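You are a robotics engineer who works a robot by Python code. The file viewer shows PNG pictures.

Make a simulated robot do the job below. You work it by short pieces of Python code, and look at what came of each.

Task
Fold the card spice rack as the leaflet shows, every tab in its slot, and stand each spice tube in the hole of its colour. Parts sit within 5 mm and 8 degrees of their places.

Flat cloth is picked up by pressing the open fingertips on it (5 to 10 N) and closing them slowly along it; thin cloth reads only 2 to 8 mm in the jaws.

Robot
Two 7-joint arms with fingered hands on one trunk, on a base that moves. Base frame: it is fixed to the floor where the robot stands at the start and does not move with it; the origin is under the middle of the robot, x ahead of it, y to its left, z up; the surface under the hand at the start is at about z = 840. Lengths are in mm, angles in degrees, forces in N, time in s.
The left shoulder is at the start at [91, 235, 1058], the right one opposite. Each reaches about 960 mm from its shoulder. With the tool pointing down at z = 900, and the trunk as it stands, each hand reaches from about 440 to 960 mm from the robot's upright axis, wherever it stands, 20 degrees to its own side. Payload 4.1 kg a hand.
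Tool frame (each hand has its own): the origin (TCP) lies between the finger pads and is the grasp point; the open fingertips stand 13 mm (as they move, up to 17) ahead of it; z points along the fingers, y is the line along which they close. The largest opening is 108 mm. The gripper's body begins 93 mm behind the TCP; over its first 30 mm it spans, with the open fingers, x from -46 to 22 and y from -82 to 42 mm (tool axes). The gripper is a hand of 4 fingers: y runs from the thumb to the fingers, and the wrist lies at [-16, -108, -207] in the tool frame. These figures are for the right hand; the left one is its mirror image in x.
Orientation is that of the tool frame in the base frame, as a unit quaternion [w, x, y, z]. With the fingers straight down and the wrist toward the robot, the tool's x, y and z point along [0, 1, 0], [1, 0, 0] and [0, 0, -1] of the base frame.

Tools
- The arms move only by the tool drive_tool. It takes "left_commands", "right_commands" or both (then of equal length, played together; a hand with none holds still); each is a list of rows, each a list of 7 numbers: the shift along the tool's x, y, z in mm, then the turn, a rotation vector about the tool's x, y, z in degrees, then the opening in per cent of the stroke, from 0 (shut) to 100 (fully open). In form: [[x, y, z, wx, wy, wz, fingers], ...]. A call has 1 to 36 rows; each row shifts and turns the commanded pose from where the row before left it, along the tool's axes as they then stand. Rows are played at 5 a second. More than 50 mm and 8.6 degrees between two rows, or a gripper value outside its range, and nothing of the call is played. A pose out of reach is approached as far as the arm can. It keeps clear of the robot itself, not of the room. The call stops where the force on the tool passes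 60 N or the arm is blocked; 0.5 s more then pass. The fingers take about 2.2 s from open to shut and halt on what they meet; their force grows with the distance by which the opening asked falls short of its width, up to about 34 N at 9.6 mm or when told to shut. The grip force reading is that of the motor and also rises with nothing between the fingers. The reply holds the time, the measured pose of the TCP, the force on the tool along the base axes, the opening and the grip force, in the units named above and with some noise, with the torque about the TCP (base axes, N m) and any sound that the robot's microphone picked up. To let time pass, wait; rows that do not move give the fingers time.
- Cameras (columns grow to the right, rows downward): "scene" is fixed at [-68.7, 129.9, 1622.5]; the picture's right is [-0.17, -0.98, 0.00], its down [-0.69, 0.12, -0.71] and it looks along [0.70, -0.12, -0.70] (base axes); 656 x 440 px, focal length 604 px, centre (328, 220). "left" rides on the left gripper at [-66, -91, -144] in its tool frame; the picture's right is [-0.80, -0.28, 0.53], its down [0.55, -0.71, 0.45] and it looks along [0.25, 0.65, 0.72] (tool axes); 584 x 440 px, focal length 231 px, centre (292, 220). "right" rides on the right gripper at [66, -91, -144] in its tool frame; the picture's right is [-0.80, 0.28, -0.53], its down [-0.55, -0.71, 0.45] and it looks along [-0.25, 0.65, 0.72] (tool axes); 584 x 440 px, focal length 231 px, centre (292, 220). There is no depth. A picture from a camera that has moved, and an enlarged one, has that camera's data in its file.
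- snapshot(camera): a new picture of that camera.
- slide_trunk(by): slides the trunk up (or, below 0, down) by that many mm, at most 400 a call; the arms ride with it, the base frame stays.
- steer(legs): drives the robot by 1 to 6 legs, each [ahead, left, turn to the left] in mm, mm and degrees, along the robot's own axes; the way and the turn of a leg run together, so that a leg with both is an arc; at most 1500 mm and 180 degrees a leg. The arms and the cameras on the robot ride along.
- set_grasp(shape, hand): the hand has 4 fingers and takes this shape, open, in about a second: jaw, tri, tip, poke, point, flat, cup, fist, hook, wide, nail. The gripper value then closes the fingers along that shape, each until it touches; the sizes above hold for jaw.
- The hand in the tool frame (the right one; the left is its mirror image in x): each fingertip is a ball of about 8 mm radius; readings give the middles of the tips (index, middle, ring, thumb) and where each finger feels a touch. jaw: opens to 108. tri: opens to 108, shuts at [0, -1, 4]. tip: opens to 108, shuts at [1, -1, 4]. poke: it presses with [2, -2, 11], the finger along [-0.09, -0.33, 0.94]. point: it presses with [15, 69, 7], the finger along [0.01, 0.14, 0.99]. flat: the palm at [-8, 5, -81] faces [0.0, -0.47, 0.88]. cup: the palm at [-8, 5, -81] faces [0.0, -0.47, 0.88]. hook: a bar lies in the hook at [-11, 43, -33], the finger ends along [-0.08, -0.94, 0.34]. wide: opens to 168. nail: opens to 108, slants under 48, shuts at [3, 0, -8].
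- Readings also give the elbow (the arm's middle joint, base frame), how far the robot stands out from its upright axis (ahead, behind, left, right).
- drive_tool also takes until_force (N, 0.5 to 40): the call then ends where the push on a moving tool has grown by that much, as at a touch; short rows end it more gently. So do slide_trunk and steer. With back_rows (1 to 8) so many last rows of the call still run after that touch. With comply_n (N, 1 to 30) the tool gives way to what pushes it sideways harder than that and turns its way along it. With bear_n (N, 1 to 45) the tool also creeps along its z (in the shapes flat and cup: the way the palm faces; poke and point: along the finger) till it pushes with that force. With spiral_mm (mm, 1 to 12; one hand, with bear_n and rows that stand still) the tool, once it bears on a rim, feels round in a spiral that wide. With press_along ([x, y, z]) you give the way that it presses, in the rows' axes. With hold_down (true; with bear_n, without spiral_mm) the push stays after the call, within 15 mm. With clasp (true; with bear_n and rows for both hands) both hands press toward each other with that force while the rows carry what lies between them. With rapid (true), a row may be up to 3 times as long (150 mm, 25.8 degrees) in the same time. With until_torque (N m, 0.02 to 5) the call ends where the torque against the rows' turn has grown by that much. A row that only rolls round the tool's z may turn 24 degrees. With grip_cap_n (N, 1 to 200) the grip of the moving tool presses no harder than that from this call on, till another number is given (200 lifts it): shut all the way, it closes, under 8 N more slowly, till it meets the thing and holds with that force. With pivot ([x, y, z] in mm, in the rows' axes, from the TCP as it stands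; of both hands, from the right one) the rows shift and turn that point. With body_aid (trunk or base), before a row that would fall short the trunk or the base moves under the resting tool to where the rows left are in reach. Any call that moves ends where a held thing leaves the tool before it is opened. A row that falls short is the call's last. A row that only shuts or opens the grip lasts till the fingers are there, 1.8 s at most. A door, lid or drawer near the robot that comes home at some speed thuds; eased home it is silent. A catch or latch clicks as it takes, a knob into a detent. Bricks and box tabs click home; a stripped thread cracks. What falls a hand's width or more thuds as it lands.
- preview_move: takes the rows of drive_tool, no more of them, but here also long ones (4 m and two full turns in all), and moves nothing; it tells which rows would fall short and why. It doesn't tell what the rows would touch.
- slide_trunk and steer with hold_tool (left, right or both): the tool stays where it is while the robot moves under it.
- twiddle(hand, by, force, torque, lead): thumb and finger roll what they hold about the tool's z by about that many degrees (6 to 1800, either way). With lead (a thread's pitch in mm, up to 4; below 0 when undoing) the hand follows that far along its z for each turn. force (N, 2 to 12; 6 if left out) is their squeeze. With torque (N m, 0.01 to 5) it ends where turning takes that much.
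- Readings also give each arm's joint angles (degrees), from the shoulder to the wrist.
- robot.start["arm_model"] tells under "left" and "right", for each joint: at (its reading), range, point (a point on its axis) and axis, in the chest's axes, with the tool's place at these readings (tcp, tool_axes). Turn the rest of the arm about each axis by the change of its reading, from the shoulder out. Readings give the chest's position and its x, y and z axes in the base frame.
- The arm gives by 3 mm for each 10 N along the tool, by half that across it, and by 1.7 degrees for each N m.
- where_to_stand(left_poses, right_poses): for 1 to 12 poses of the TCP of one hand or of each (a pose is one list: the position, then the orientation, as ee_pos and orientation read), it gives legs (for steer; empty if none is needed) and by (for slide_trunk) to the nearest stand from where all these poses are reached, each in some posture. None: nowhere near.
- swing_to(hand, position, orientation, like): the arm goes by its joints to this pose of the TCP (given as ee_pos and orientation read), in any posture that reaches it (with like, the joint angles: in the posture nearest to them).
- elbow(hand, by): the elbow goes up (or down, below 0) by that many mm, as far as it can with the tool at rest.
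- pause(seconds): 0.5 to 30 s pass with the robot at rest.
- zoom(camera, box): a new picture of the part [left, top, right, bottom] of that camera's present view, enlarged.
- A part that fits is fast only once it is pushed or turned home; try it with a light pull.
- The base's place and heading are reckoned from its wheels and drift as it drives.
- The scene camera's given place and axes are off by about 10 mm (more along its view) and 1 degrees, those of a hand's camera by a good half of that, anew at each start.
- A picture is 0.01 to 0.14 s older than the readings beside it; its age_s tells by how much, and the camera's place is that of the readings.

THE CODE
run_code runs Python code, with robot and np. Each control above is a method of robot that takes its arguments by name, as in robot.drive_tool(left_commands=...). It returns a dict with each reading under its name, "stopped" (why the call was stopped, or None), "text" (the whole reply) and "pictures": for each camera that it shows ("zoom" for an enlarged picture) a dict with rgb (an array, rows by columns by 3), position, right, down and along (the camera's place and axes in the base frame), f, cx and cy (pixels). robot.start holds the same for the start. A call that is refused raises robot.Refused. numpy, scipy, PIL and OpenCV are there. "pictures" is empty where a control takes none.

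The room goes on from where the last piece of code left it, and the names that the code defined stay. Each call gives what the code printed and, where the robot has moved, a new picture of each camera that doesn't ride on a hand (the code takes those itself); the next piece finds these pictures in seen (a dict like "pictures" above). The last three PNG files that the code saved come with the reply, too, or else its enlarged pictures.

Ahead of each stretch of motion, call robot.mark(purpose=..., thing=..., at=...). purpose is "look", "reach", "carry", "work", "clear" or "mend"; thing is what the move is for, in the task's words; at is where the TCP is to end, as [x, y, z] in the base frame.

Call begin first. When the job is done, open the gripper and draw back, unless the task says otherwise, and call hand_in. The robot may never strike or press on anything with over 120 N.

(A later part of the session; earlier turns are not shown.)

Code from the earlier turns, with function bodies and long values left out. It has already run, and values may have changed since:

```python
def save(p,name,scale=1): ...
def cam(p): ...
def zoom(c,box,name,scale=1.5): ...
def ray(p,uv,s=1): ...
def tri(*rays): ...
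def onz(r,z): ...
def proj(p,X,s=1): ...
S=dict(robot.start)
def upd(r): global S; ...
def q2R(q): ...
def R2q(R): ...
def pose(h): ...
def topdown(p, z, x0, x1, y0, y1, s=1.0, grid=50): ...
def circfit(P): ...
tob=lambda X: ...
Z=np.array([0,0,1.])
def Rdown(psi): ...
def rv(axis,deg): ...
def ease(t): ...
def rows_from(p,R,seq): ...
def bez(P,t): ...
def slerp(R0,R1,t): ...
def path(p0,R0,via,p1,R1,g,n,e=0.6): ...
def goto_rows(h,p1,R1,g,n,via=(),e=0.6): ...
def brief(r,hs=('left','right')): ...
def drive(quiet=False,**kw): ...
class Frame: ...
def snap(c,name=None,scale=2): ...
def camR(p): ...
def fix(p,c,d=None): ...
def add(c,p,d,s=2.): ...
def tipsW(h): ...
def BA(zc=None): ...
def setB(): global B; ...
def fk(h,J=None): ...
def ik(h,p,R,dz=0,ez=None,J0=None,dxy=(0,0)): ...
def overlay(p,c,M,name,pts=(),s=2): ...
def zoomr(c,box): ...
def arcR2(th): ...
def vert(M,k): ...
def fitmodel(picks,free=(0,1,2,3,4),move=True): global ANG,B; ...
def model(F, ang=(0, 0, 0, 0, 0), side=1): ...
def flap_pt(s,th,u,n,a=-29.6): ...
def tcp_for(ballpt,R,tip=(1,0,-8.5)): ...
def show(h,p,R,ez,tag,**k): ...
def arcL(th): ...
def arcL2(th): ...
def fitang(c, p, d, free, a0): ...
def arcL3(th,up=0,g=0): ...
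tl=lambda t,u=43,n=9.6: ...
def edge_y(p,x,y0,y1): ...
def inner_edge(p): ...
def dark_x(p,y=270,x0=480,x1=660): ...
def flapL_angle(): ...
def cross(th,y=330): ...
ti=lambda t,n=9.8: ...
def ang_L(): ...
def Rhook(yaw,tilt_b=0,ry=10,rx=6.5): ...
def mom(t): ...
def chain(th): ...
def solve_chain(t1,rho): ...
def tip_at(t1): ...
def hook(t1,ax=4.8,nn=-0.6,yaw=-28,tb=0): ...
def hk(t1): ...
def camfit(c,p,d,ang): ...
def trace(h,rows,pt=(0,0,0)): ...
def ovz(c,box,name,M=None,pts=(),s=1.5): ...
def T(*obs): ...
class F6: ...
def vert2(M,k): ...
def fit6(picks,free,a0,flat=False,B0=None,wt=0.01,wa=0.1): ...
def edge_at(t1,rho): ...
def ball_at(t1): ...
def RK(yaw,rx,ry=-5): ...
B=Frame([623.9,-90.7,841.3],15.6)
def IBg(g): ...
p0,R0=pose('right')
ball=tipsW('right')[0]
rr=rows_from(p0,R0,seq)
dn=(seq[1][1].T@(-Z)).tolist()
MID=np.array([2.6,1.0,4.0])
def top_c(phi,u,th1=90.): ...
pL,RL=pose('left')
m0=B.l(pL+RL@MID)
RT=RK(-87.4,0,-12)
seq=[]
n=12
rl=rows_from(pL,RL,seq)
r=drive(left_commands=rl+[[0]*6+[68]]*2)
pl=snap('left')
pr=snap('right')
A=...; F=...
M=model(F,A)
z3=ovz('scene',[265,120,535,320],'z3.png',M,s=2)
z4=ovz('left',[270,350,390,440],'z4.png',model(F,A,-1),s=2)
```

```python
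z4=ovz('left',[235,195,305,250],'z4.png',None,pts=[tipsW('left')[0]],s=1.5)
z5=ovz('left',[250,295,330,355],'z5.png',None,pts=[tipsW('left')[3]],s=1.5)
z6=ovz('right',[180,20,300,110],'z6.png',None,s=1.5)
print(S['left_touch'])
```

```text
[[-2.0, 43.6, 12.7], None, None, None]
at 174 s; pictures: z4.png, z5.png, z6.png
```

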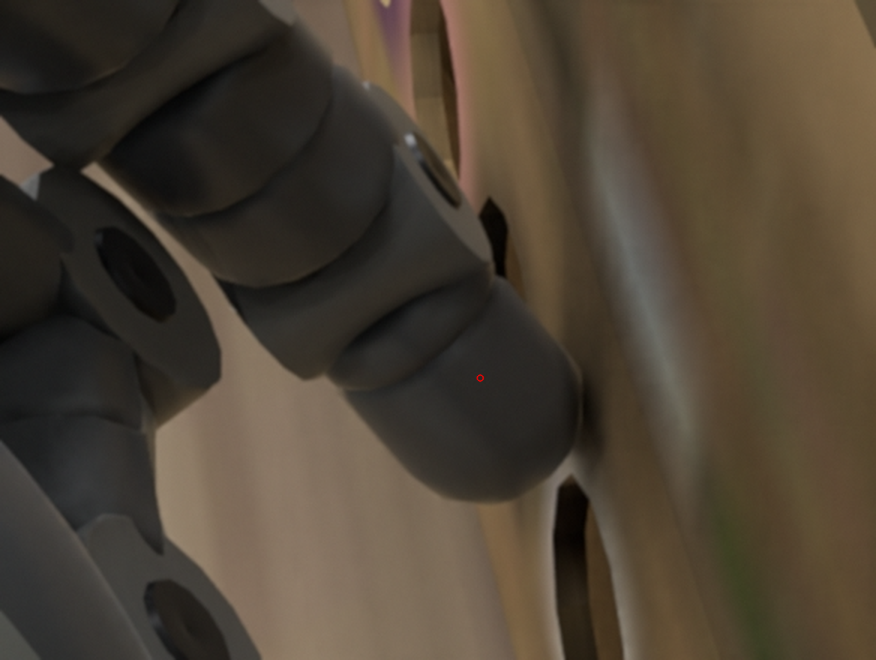

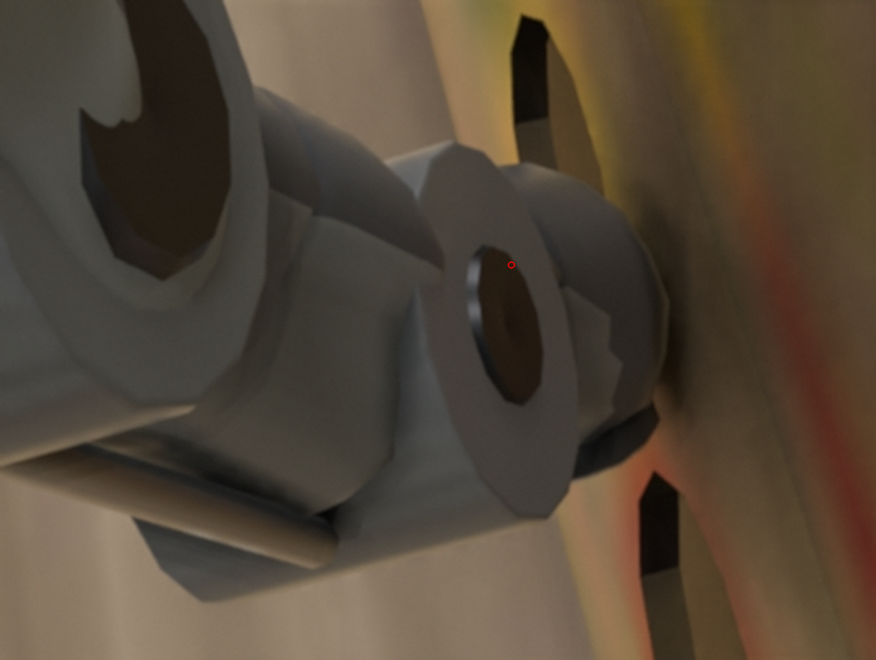

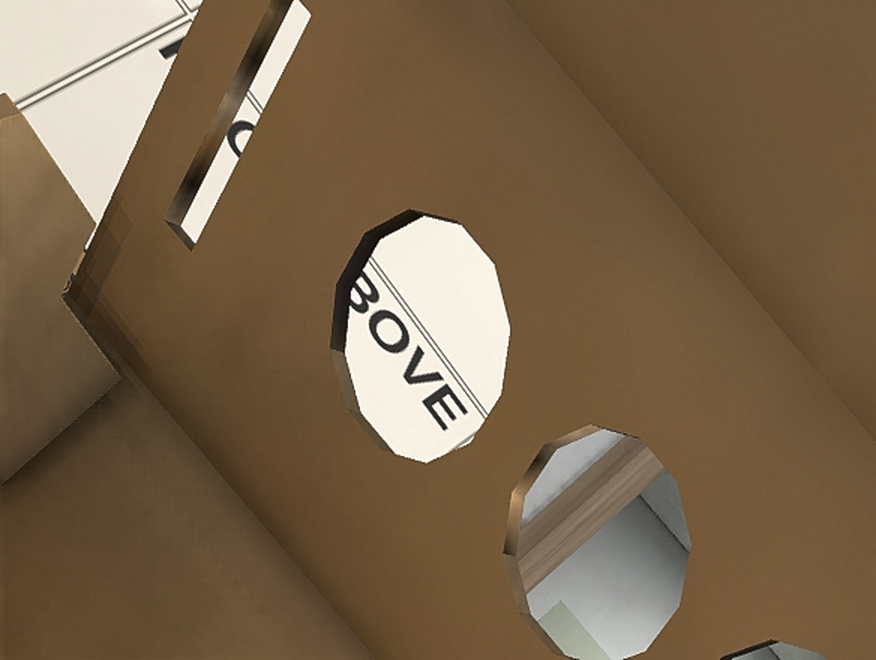

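```python
B=Frame([617.8,-89.4,841.3],18.0)
def mid(): t=tipsW('left'); return (t[0]+t[3])/2
pL,RL=pose('left'); m0=B.l(mid()); MID=RL.T@(mid()-pL); print(m0,MID)
RT=RK(-87.5,0,-12)
def top_c(phi,u,h=(-1.5,53.)):
    f=np.radians(phi); return np.array(h)+u*np.array([-np.sin(f),np.cos(f)])+9.3*np.array([np.cos(f),np.sin(f)])
print(top_c(26,47.3))
seq=[];n=7
for i in range(1,n+1):
    t=0.5*ease(i/n)+0.5*i/n
    c=top_c(26+13.5*t,47.3-3.2*t**1.5); seq.append((B.w(c[0],31.2,c[1])-RT@MID,slerp(RL,RT,min(1,2*t)),min(76,68+4*i)))
rl=rows_from(pL,RL,seq); print(trace('left',rl,MID)[:,:3].T)
robot.mark(purpose='work',thing='top of the card rack: fold it down',at=seq[-1][0].tolist())
r=drive(left_commands=rl+[[0]*6+[76]]*3)
def FB(h): f=np.array(S.get(h+'_mean force',S[h+'_ft_force'])); return np.array([f@B.a,f@B.b,f[2]])
print([B.l(t) for t in tipsW('left')],FB('left'),FB('right'),r['left_elbow'])
A=np.array([91,88,91.5,38,0.])
z3=ovz('scene',[265,120,535,320],'z3.png',model(B,A),s=2)
pl=snap('left'); overlay(pl,'left',model(B,A,-1),'l.png')
pr=snap('right'); overlay(pr,'right',model(B,A),'r.png')
```

```text
[-13.9  31.7  99.5] [ 3.  -0.4  3.8]
[-13.9  99.6]
[[-14.9 -16.3 -17.9 -19.4 -20.7 -21.7 -22.4]
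 [ 31.1  31.1  31.2  31.2  31.2  31.2  31.2]
 [ 99.2  98.5  97.5  96.2  94.9  93.8  92.9]]
t 176.2 stopped: None
  left [585.5, -67.7, 940.2] [0.015, 0.98, 0.171, -0.104] F [3.4, 2.4, 3.9] T [0.04, -0.04, -0.07] w 71.8 g 6.8 tips [[-1.1, 26.3, 4.0], [9.3, -3.8, -54.3], [26.3, -7.9, -64.1], [3.0, -30.3, 2.7]] J [80.7, 38.7, -58.7, 104.3, 94.3, -63.8, 14.2]
  > left_mean force [2.87, 1.03, 3.31]
  > left_touch [[-3.6, 28.2, 12.8], None, None, [-1.1, -34.1, 13.6]]
  > right_mean force [-5.97, -0.85, 17.25]
  > right_still pressing with 19
  > right_touch [[4.1, -2.2, 6.9], None, [-36.3, 38.1, -85.5], None]
  > left joints allow a turn about the tool's z of [100.0, -190.0]
[array([-25.1,   4.3,  95.1]), array([ -3.7,  34.7, 150.1]), array([ 14.8,  39.4, 156.1]), array([-22.6,  61. ,  95.8])] [3.  0.1 3.3] [-5.9  1.  17.2] [453.8, 354.2, 1073.0]
at 176 s; pictures: scene, z3.png, l.png, r.png
```

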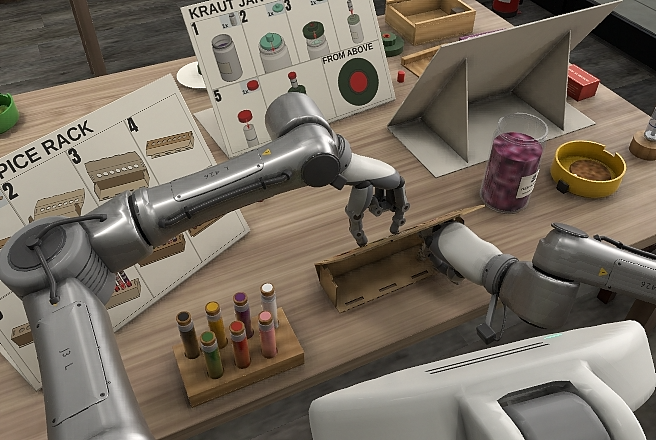

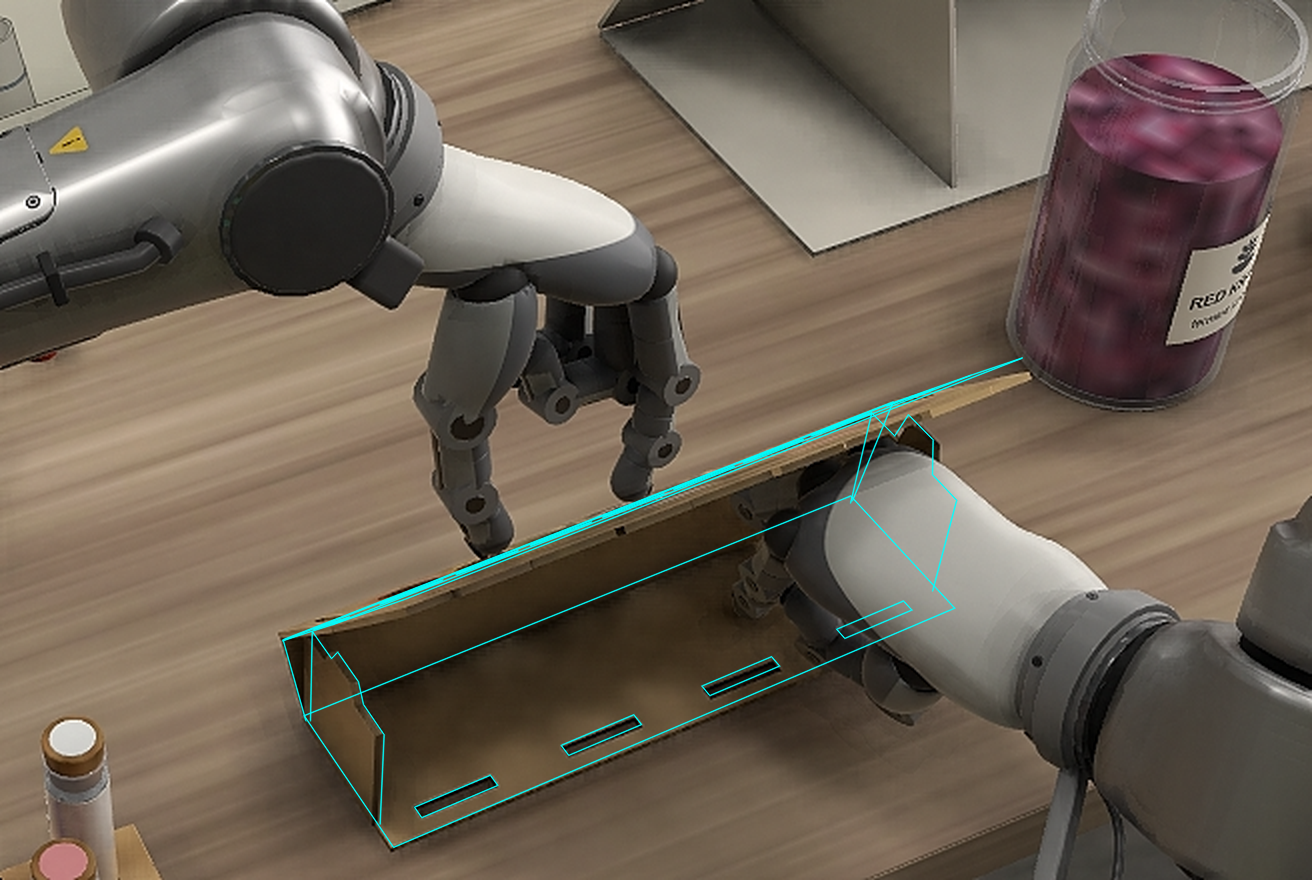

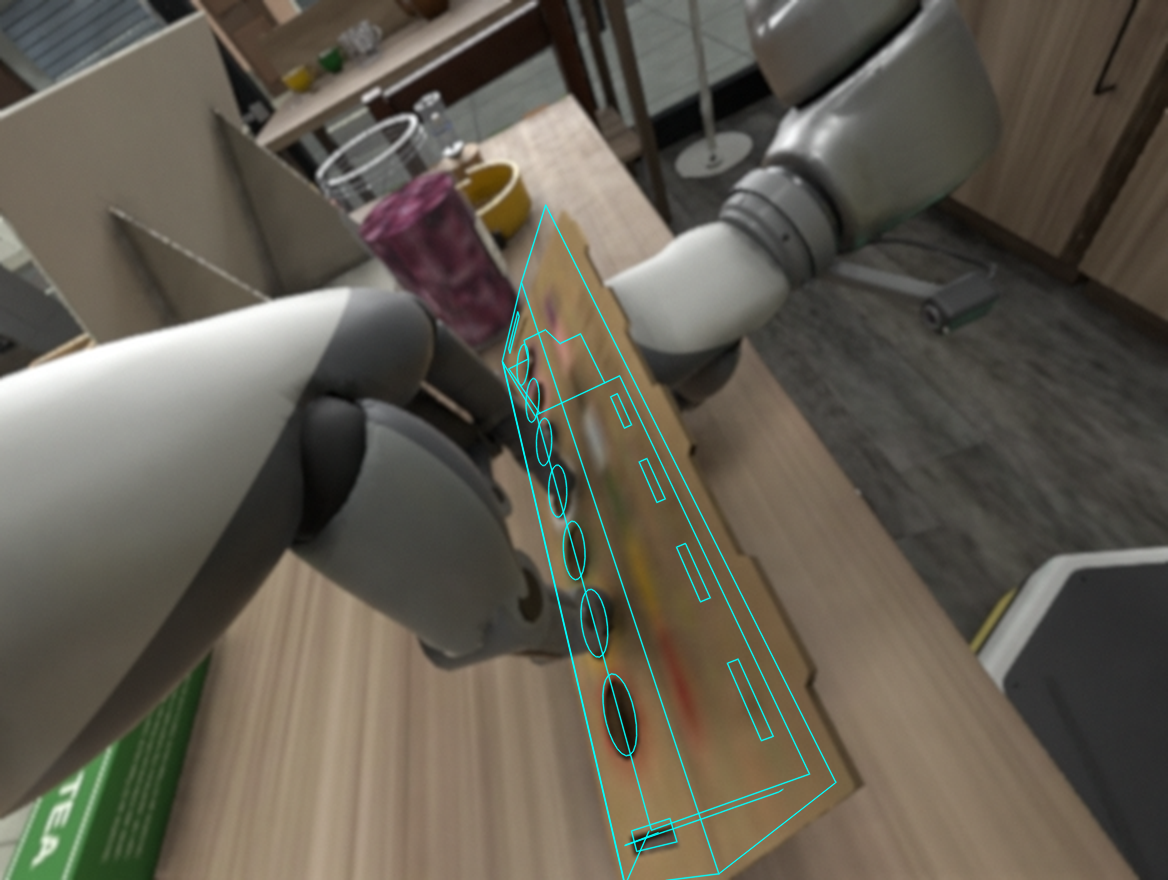

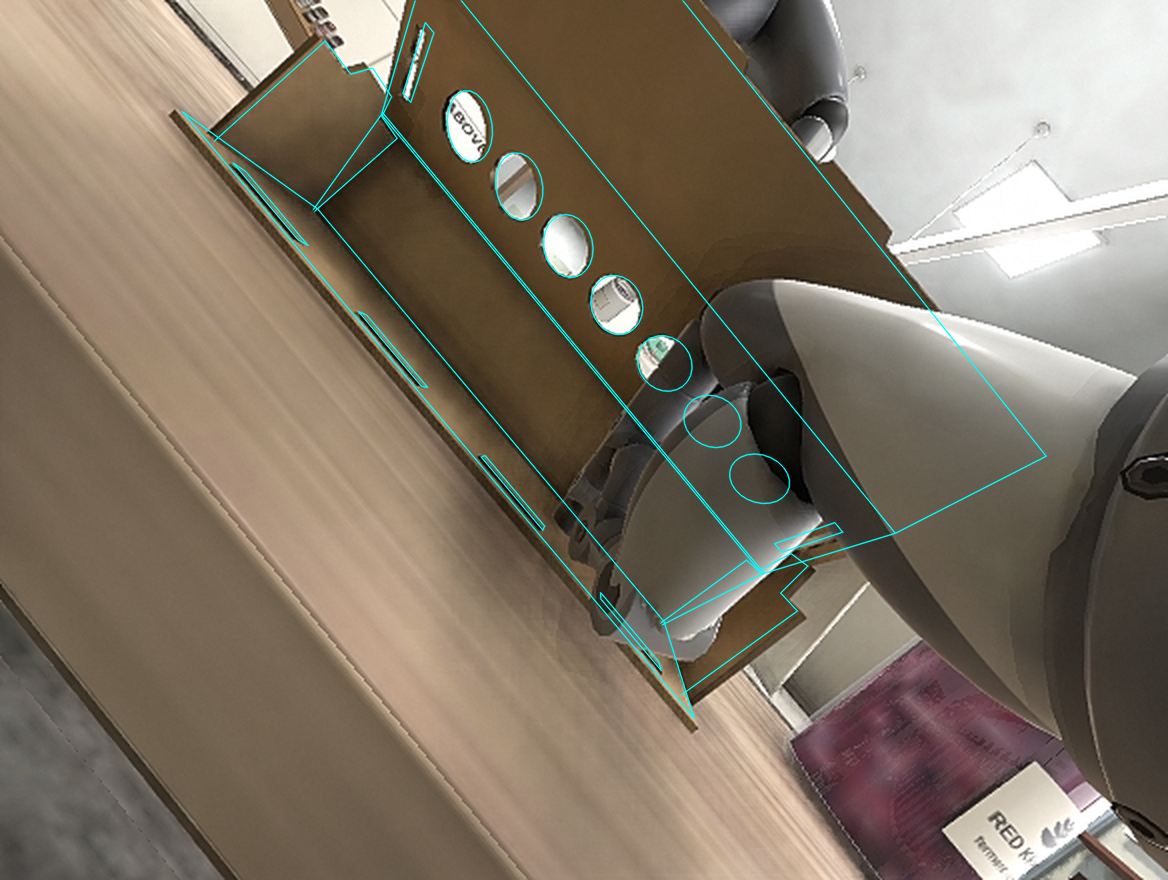

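```python
robot.mark(purpose='work',thing='top of the card rack: hold it with both fingertips',at=(pose('left')[0]-B.b*15).tolist())
r=upd(robot.set_grasp(shape='tip',hand='left')); brief(r,['left'])
print([B.l(t) for t in tipsW('left')])
z3=ovz('scene',[265,120,535,320],'z3.png',model(B,A),s=2)
pl=snap('left'); overlay(pl,'left',model(B,A,-1),'l.png')
```

```text
t 177.1 stopped: None
  left [582.6, -69.5, 937.9] [0.015, 0.979, 0.171, -0.105] F [1.3, -0.1, 1.1] T [0.03, -0.04, 0.02] w 102.3 g 0.1 tips [[0.6, 60.6, 4.2], [9.1, -3.8, -51.2], [26.2, -8.4, -59.6], [7.9, -58.3, 3.3]] J [80.6, 38.7, -58.8, 104.4, 94.2, -63.7, 14.4]
  > left_touch [[-4.6, 60.8, 9.0], None, None, [2.7, -63.8, 8.8]]
  > right_still pressing with 19
  > right_touch [[3.8, -1.3, 8.6], None, None, None]
[array([-25.8, -30.7,  92. ]), array([ -7.7,  33.9, 144.8]), array([ 10.6,  39. , 149.4]), array([-22.1,  88.3,  92.1])]
at 177 s; pictures: scene, z3.png, l.png
```

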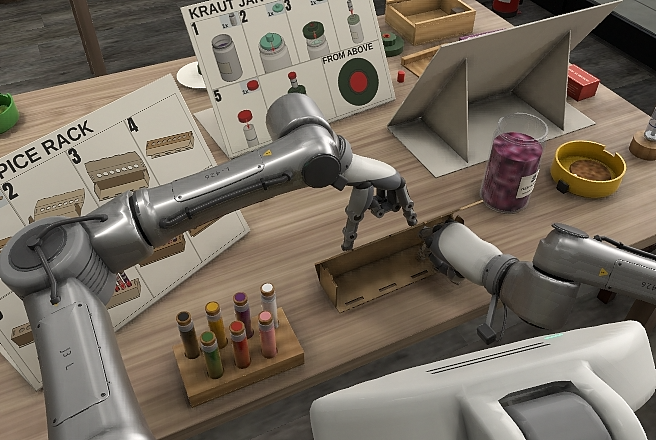

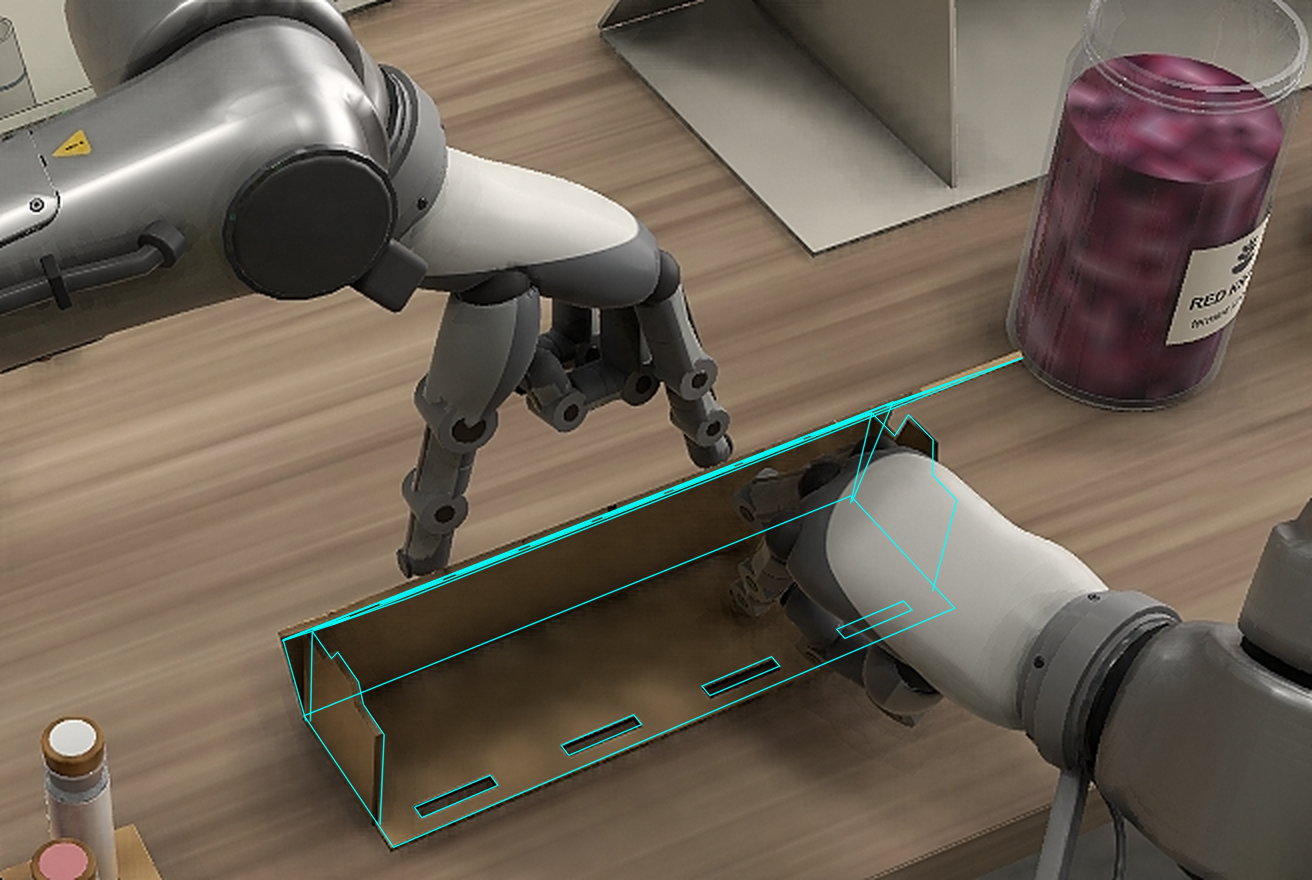

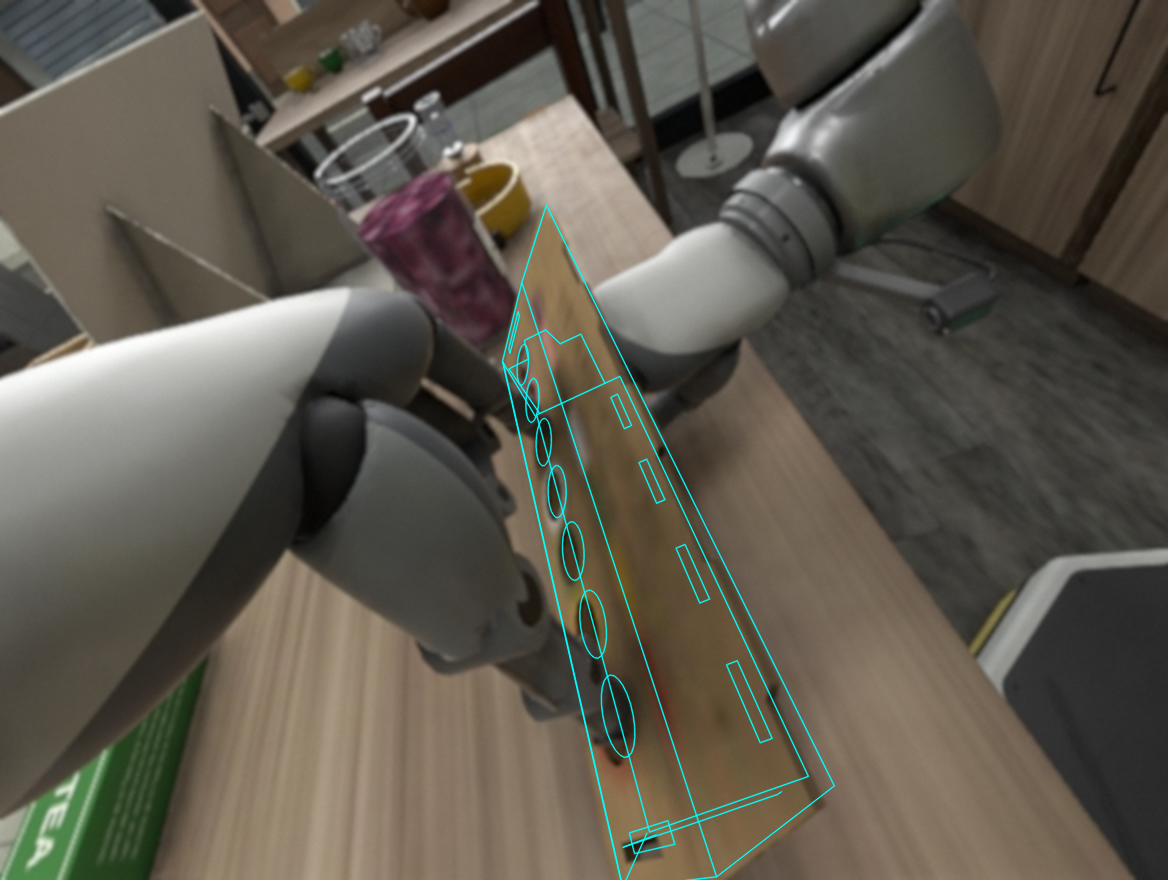

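```python
pL,RL=pose('left'); m0=B.l(mid()); MID=RL.T@(mid()-pL); print(m0,MID)
RT=rv(Z,1.5)@RL
f=np.radians(38); eu=-np.sin(f)*B.a+np.cos(f)*Z; en=np.cos(f)*B.a+np.sin(f)*Z
c0=mid(); seq=[]
for db,du,dn_,k in[(-3,0.3,-0.2,.3),(-7.5,0.8,-0.4,.7),(-11.5,1.2,-0.6,1),(-13.2,1.2,-0.8,1),(-13.2,0,-1.3,1),(-13.2,-1.4,-1.8,1),(-13.2,-2.4,-2.0,1)]:
    R=slerp(RL,RT,k); seq.append((c0+B.b*db+eu*du+en*dn_-R@MID,R,100))
r=drive(left_commands=rows_from(pL,RL,seq)+[[0]*6+[100]]*3)
print([B.l(t) for t in tipsW('left')],FB('left'),FB('right'),r['left_elbow'])
z3=ovz('scene',[265,120,535,320],'z3.png',model(B,A),s=2)
pl=snap('left'); overlay(pl,'left',model(B,A,-1),'l.png')
```

```text
[-23.9  28.8  92. ] [4.3 1.1 3.8]
t 179.7 stopped: None
  left [588.1, -81.3, 935.5] [0.015, 0.978, 0.182, -0.104] F [0.6, 1.6, 3.1] T [0.17, 0.03, -0.08] w 100.2 g 0.1 tips [[-0.2, 61.1, 2.6], [9.1, -3.8, -51.2], [26.2, -8.4, -59.6], [7.0, -61.1, 1.6]] J [81.1, 37.0, -59.6, 103.0, 92.4, -63.3, 16.2]
  > left_mean force [1.21, 1.11, 2.53]
  > left_touch [None, None, None, [3.4, -63.6, 7.8]]
  > right_mean force [-7.39, -1.58, 18.97]
  > right_still pressing with 19
  > right_touch [[4.0, -2.4, 6.1], None, None, None]
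  > left joints allow a turn about the tool's z of [100.0, -180.0]
[array([-23.2, -44.1,  91.2]), array([ -6.4,  21.3, 142.4]), array([ 11.8,  26.8, 147.1]), array([-22.5,  78.3,  91.7])] [1.5 0.7 2.5] [-7.5  0.8 19. ] [460.9, 347.3, 1073.6]
at 180 s; pictures: scene, z3.png, l.png
```

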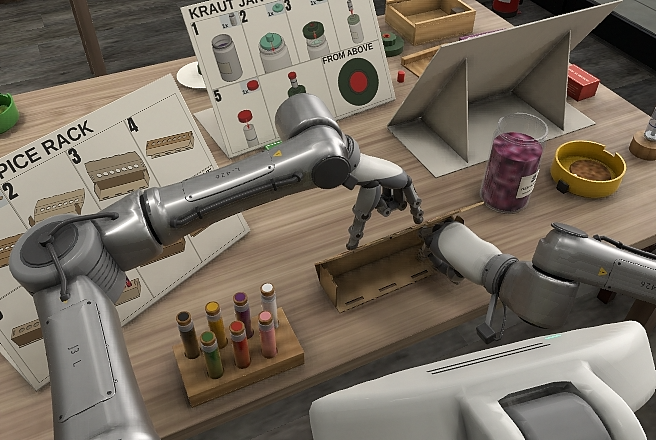

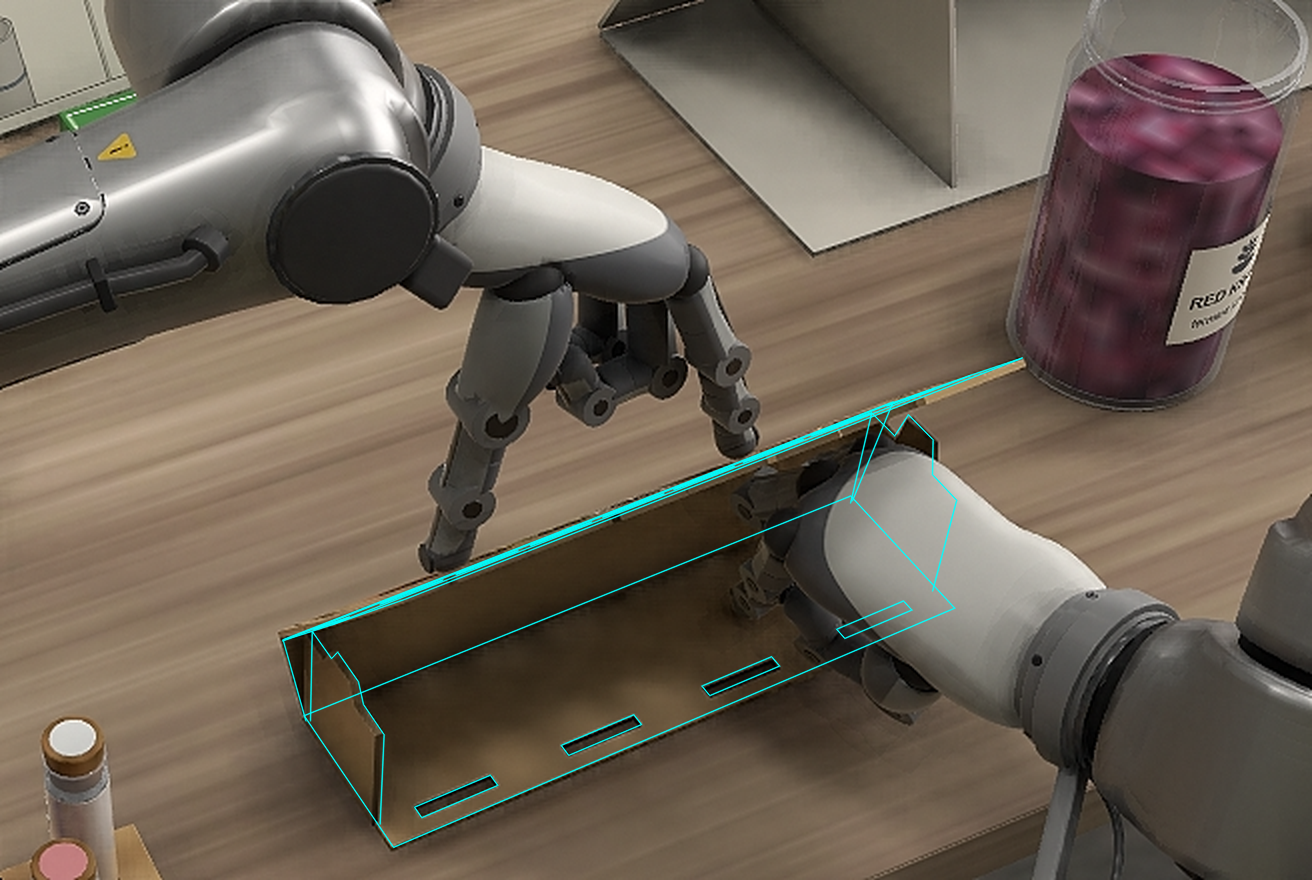

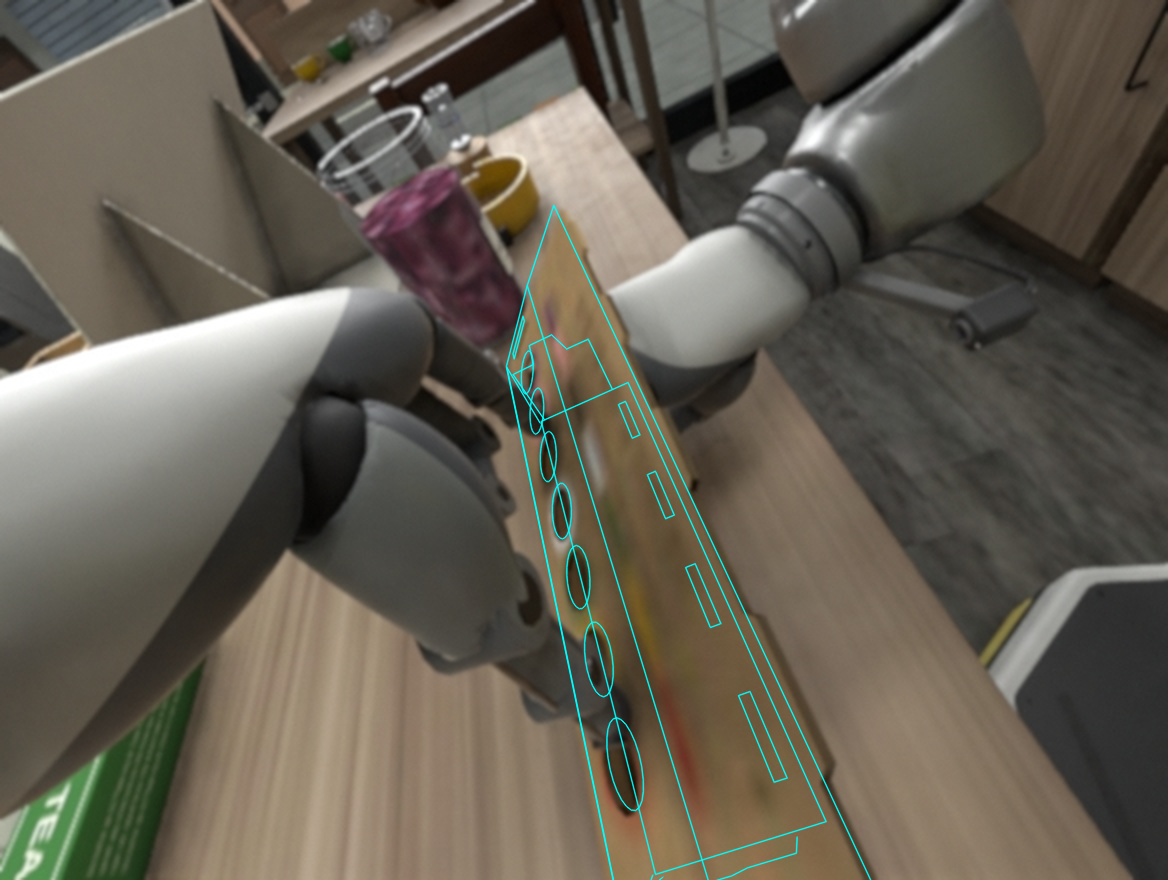

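```python
p0,R0=pose('right')
seq=[(p0+Z*z_-B.a*a_,R0,100) for z_,a_ in[(2,0.5),(4,1.2),(6,2),(8,3),(9,4)]]
robot.mark(purpose='clear',thing='floor of the card rack',at=seq[-1][0].tolist())
r=drive(right_commands=rows_from(p0,R0,seq)+[[0]*6+[100]]*2)
print([B.l(t) for t in tipsW('left')],FB('left'),FB('right')); print([B.l(t) for t in tipsW('right')])
z3=ovz('scene',[265,120,535,320],'z3.png',model(B,A),s=2)
pr=snap('right'); overlay(pr,'right',model(B,A),'r.png')
```

```text
t 181.7 stopped: None
  right [603.1, -158.4, 850.8] [0.262, 0.412, 0.84, 0.236] F [-0.6, 0.3, 1.3] T [-0.01, 0.0, 0.02] w 0.0 g 0.0 tips [[2.2, 3.8, 3.8], [-9.1, -3.6, -50.9], [-27.1, -8.2, -60.3], [5.4, -4.3, -43.6]] J [33.3, 65.0, -34.9, 127.7, -158.3, 38.1, -141.2]
  > left_mean force [1.18, 0.72, 1.98]
  > left_touch [[-3.7, 60.9, 8.4], None, None, [3.8, -65.7, 8.6]]
  > right_mean force [-0.77, 0.71, 2.02]
  > right_touch [[2.4, 0.3, 8.6], None, None, None]
  > right joints allow a turn about the tool's z of [20.0, -30.0]
[array([-21.1, -46.1,  91.1]), array([ -4.5,  20.3, 142. ]), array([ 13.7,  25.9, 146.6]), array([-20.4,  76.6,  90.8])] [1.3 0.3 2. ] [-0.5  0.9  2. ]
[array([-30.6, -57.8,   8.4]), array([-69.2, -69.6,  47.8]), array([-74.3, -87.9,  56.4]), array([-68.4, -56.4,  38.3])]
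at 183 s; pictures: scene, z3.png, r.png
```

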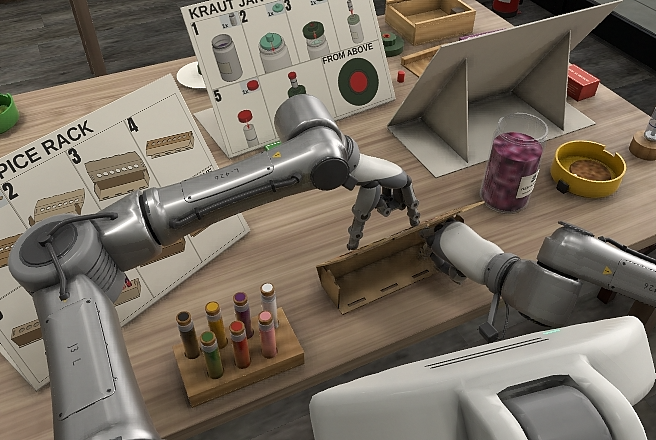

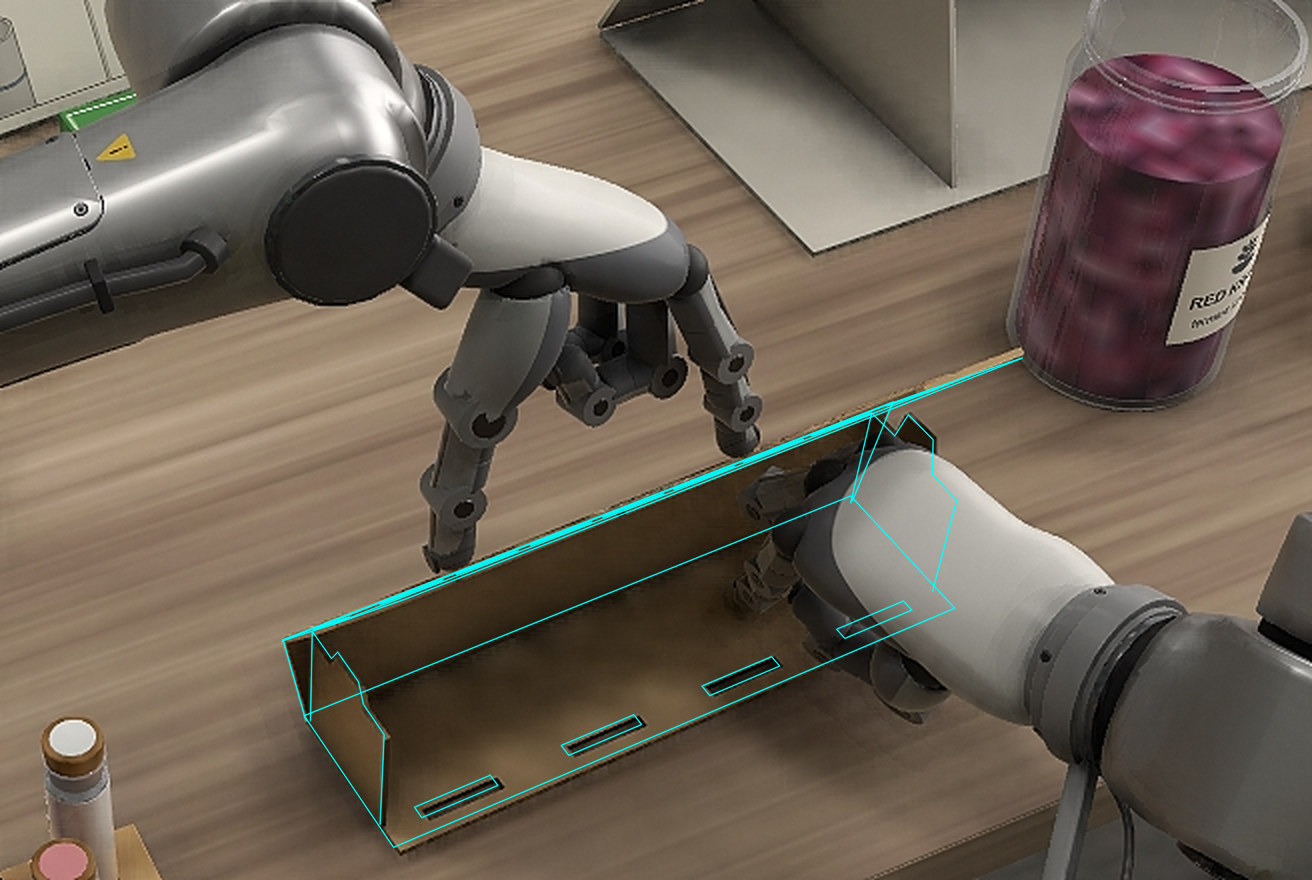

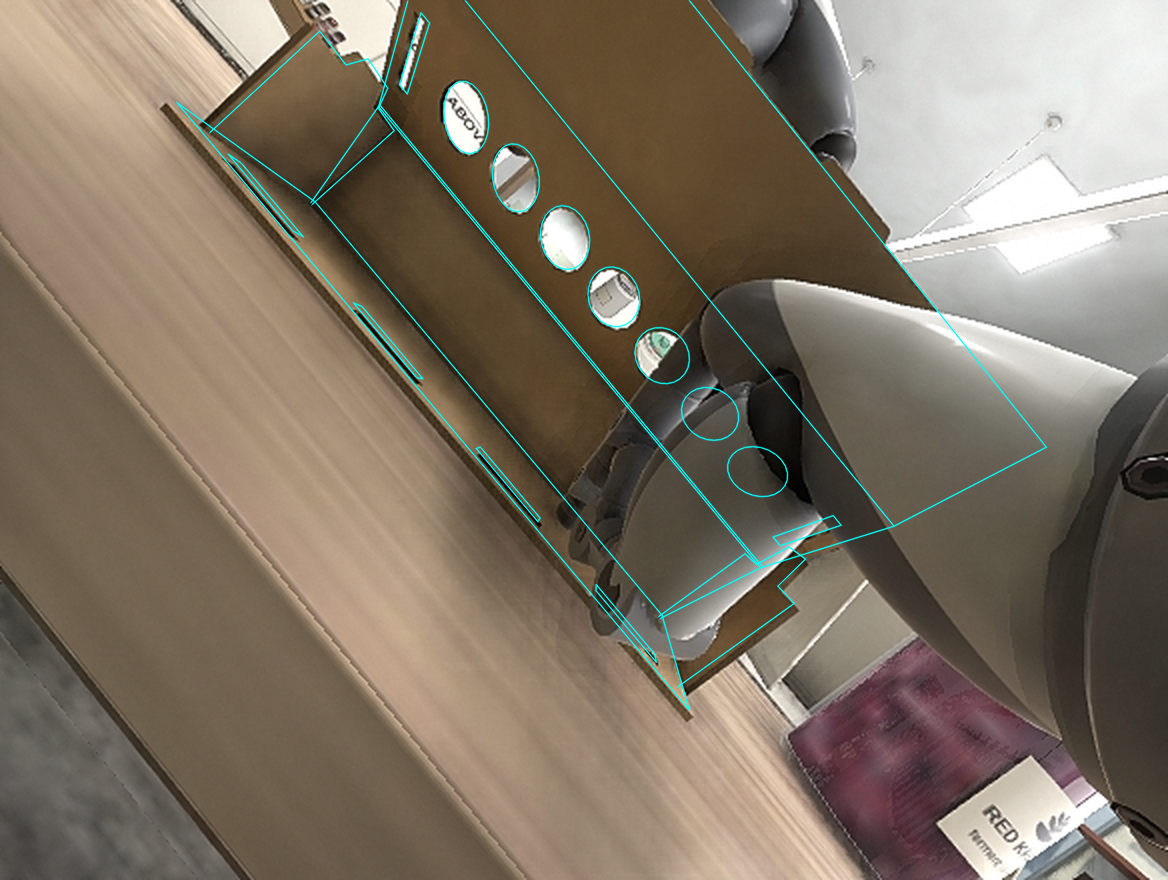

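```python
B=Frame([616.6,-90.0,841.3],18.4)
Rh0=rv([-np.sin(np.radians(15.6)),np.cos(np.radians(15.6)),0],-35)@Rdown(15.6+22); B0=Frame([623.9,-90.7,841.3],15.6)
def tl(x): return Rh0.T@(B0.w(*x)-B0.w(-28.9,-55.3,7.7))+np.array([2.7,5,4.4])
SP={'ball':([3,0,3.5],8),'dip':([5,8,-17],9),'pip':([8,21,-38],9),'ik':(tl([-58,-35.1,92.2]),12),'mk':(tl([-49.6,-51.1,103.4]),12),'rk':(tl([-51.9,-71.3,110.5]),12),'mp':(tl([-17.2,-51.6,53.6]),10),'rp':(tl([-17.2,-51.6,53.6])+[-18,-2,-8],10),
    'tip':([5,-24,-29],10),'tmc':([5,-50,-59],13),'back':([-12,-5,-105],36),'back2':([-14,-45,-135],36),'wr':([-16,-108,-207],50),'cam':([66,-91,-144],22)}
print({k:np.round(v[0]) for k,v in SP.items()})
def cloud(F,A,parts=('floor','L','R','back','top','front')):
    M=model(F,A,0); P=[]
    for k in parts:
        Q=np.array(M[k])
        if k in 'LR': quads=[Q[[0,1,6,7]],Q[[2,3,4,5]]]
        else: quads=[Q[:4]]
        for q in quads:
            nu=int(np.linalg.norm(q[1]-q[0])/3)+2; nv=int(np.linalg.norm(q[3]-q[0])/3)+2
            u,v=np.meshgrid(np.linspace(0,1,nu),np.linspace(0,1,nv)); u=u.reshape(-1,1); v=v.reshape(-1,1)
            P.append((1-u)*(1-v)*q[0]+u*(1-v)*q[1]+u*v*q[2]+(1-u)*v*q[3])
    return np.vstack(P)
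def clear(p,R,C,skip=()):
    o={k:np.linalg.norm(C-(p+R@np.array(c,float)),axis=1).min()-r-1.5 for k,(c,r) in SP.items() if k not in skip}
    tb={k:(p+R@np.array(c,float))[2]-r-840.3 for k,(c,r) in SP.items() if k not in skip and B.l(p+R@np.array(c,float))[0]+r>-170}
    k=min(o,key=o.get); j=min(tb,key=tb.get); return f'{k}:{o[k]:.0f} table {j}:{tb[j]:.0f}'
PBc=np.array([3,0,3.5])
for roll,tilt,yaw in[(32,38,22),(28,30,22),(35,25,22),(30,30,35),(35,20,10)]:
    Rn=rv(B.a,roll)@rv(B.b,-tilt)@Rdown(B.psi+yaw); pn=B.w(-46,-135.5,34)-Rn@PBc
    print(roll,tilt,yaw,[clear(pn,Rn,cloud(B,[90,90,91,ph,2]),('ball',)) for ph in(50,62,72)],'cam',B.l(pn+Rn@np.array([66,-91,-144])),'wrist',B.l(pn+Rn@np.array([-16,-108,-207])))
    p0,R0=pose('right'); print('   ',robot.preview_move(right_commands=rows_from(p0,R0,[(p0-B.a*50+Z*10,R0,100),(pn,Rn,100)]))['text'].split('\n')[0])
```

```text
{'ball': array([3., 0., 4.]), 'dip': array([  5,   8, -17]), 'pip': array([  8,  21, -38]), 'ik': array([ 12.,  35., -82.]), 'mk': array([ -8.,  42., -86.]), 'rk': array([-27.,  36., -93.]), 'mp': array([ -7.,  40., -26.]), 'rp': array([-25.,  38., -34.]), 'tip': array([  5, -24, -29]), 'tmc': array([  5, -50, -59]), 'back': array([ -12,   -5, -105]), 'back2': array([ -14,  -45, -135]), 'wr': array([ -16, -108, -207]), 'cam': array([  66,  -91, -144])}
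32 38 22 ['dip:6 table tmc:30', 'pip:3 table tmc:30', 'pip:4 table tmc:30'] cam [-221.9 -141.2   89.1] wrist [-248.9 -242.3   95.3]
    every row is in reach
28 30 22 ['pip:5 table tip:36', 'pip:-0 table tip:36', 'dip:3 table tip:36'] cam [-213.3 -148.6  110.5] wrist [-231.8 -250.5  126.6]
    every row is in reach
35 25 22 ['dip:8 table tip:37', 'pip:5 table tip:37', 'dip:5 table tip:37'] cam [-206.2 -166.1  120.1] wrist [-219.3 -269.9  124.8]
    every row is in reach
30 30 35 ['mp:-0 table tip:34', 'pip:-3 table tip:34', 'pip:2 table tip:34'] cam [-215.6 -172.2   96.4] wrist [-218.4 -274.4  119.5]
    every row is in reach
35 20 10 ['dip:9 table tip:42', 'pip:9 table tip:42', 'dip:5 table tip:42'] cam [-190.9 -157.4  145.9] wrist [-214.8 -259.4  145.7]
    every row is in reach
at 183 s; pictures: scene
```

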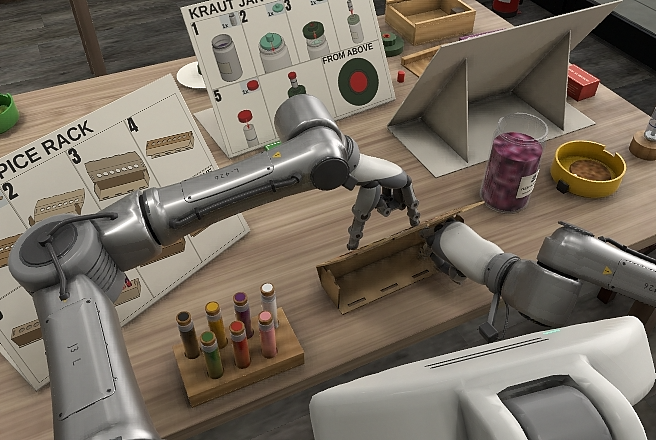

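```python
from scipy.interpolate import CubicSpline, PchipInterpolator
Rn=rv(B.a,30)@rv(B.b,-38)@Rdown(B.psi+10)
p0,R0=pose('right'); q0=B.l(p0+R0@PBc); print(q0)
W=np.array([q0,q0+[-1.5,0,4],q0+[-14,0,7],[-72,-64,19],[-98,-95,26],[-92,-138,31],[-68,-148,33],[-48,-142,33]])
k=np.array([0,1.3,3,5.5,8.5,12,15,18]); sp=PchipInterpolator(k,W)
sr=[]
for i in range(1,19):
    R=slerp(R0,Rn,ease(np.clip((i-5)/10,0,1))); sr.append((B.w(*sp(i))-R@PBc,R,100))
pL,RL=pose('left'); m0=B.l(mid()); MID=RL.T@(mid()-pL); print(m0)
def inv_top(m,h=(-1.0,53.)):
    d=np.array([m[0]-h[0],m[2]-h[1]]); r=np.linalg.norm(d); u=np.sqrt(r*r-9.3**2); return np.degrees(np.arctan2(-d[0],d[1])+np.arctan2(9.3,u)),u
ph0,u0=inv_top(m0); print(ph0,u0)
sl=[];phs=[]
for i in range(1,19):
    t=ease(np.clip((i-1.5)/7,0,1)); ph=ph0+(49-ph0)*t; c=top_c(ph,u0-8*np.radians(ph-ph0)-1.0*min(1,2*t),(-1.0,53.)); phs.append(ph)
    sl.append((B.w(c[0],m0[1],c[1])-RL@MID,RL,100))
for (p,R,g),ph in zip(sr,phs): print(B.l(p+R@PBc),round(ph),clear(p,R,cloud(B,[90,88,91,ph,2])))
rr=rows_from(p0,R0,sr); rl=rows_from(pL,RL,sl); print(robot.preview_move(left_commands=rl,right_commands=rr)['text'])
print(B.l(sr[-1][0]+Rn@np.array([66,-91,-144])))
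```

```text
[-32.8 -57.9   6.1]
[-19.3  15.6  91. ]
38.5045472653339 41.10815996819655
[-33.8 -57.9   9.4] 39 rk:-3 table ball:2
[-38.  -57.9  11.5] 39 rk:-1 table ball:4
[-46.8 -57.9  13.1] 40 ball:2 table ball:6
[-56.5 -59.1  15.4] 42 ball:4 table ball:8
[-67.1 -62.1  17.8] 44 ball:6 table ball:11
[-77.2 -66.9  20.2] 46 ball:10 table ball:13
[-88.5 -76.7  22.7] 48 mk:17 table ball:16
[-96.7 -89.1  25. ] 49 rp:22 table ball:18
[ -97.8 -101.2   26.9] 49 mk:22 table ball:20
[ -96.7 -115.5   28.5] 49 mk:23 table ball:22
[ -94.7 -129.1   29.9] 49 mp:25 table ball:23
[ -92. -138.   31.] 49 ball:27 table ball:24
[ -86.1 -142.9   31.9] 49 ball:24 table ball:25
[ -76.8 -146.6   32.7] 49 ball:18 table ball:26
[ -68. -148.   33.] 49 ball:14 table ball:26
[ -60.9 -147.5   33. ] 49 ball:12 table ball:26
[ -54.2 -145.6   33. ] 49 ball:9 table ball:26
[ -48. -142.   33.] 49 ball:6 table ball:26
every row is in reach
left fingertips at the last pose, as now bent (base frame): [[602.0, -133.0, 923.0], [601.0, -73.0, 977.0], [618.0, -62.0, 982.0], [568.0, -25.0, 926.0]]
right fingertips at the last pose, as now bent (base frame): [[619.0, -239.0, 874.0], [593.0, -281.0, 903.0], [593.0, -300.0, 900.0], [590.0, -264.0, 904.0]]
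[-218.1 -129.1  103.2]
at 183 s; pictures: scene
```

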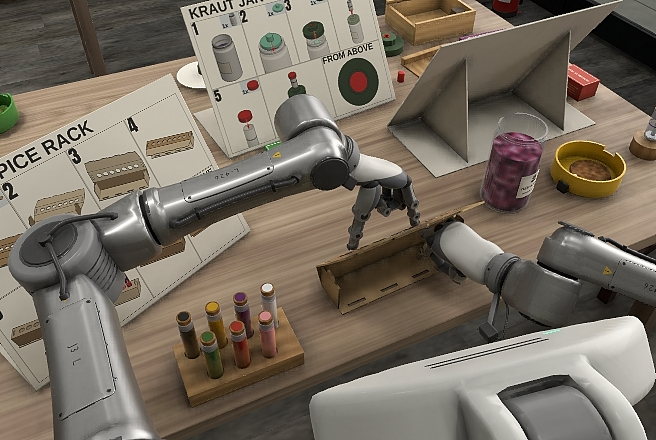

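```python
robot.mark(purpose='work',thing='top of the card rack: fold it down, the holding hand draws out',at=sl[8][0].tolist())
r=drive(left_commands=rl[:9],right_commands=rr[:9])
print([B.l(t) for t in tipsW('left')],S['left_ft_force']); print([B.l(t) for t in tipsW('right')])
A=np.array([91,88,91,48,0.])
z3=ovz('scene',[285,160,525,330],'z3.png',model(B,A),s=2)
pr=snap('right'); overlay(pr,'right',model(B,A),'r.png')
pl=snap('left'); overlay(pl,'left',model(B,A,-1),'l.png')
```

```text
t 186.3 stopped: None
  left [584.5, -83.3, 928.3] [0.018, 0.977, 0.185, -0.104] F [0.5, 0.2, 0.4] T [-0.03, 0.0, -0.02] w 100.5 g 0.1 tips [[-0.9, 60.9, 3.1], [9.1, -3.8, -51.2], [26.2, -8.4, -59.6], [6.9, -61.0, 2.0]] J [80.4, 37.2, -60.0, 104.7, 91.1, -62.4, 17.8]
  right [557.0, -218.5, 871.8] [0.18, 0.466, 0.814, 0.298] F [-0.5, 0.2, -0.1] T [0.01, -0.02, 0.0] w 0.0 g 0.0 tips [[3.5, -1.6, 3.0], [-9.1, -3.6, -50.9], [-27.1, -8.2, -60.3], [5.4, -4.3, -43.6]] J [15.6, 74.4, -18.0, 130.3, -146.5, 26.7, -136.6]
  > left joints allow a turn about the tool's z of [100.0, -190.0]
  > right joints allow a turn about the tool's z of [50.0, -20.0]
[array([-26.7, -44.4,  84. ]), array([ -8.9,  21.2, 135.2]), array([  9.3,  26.7, 139.8]), array([-25.2,  77.7,  83.8])] [0.5, 0.2, 0.4]
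[array([-97.1, -99.6,  27.1]), array([-130.6, -118.8,   66.9]), array([-136.4, -138.3,   71.3]), array([-129.3, -103.8,   60.7])]
at 189 s; pictures: scene, z3.png, r.png, l.png
```

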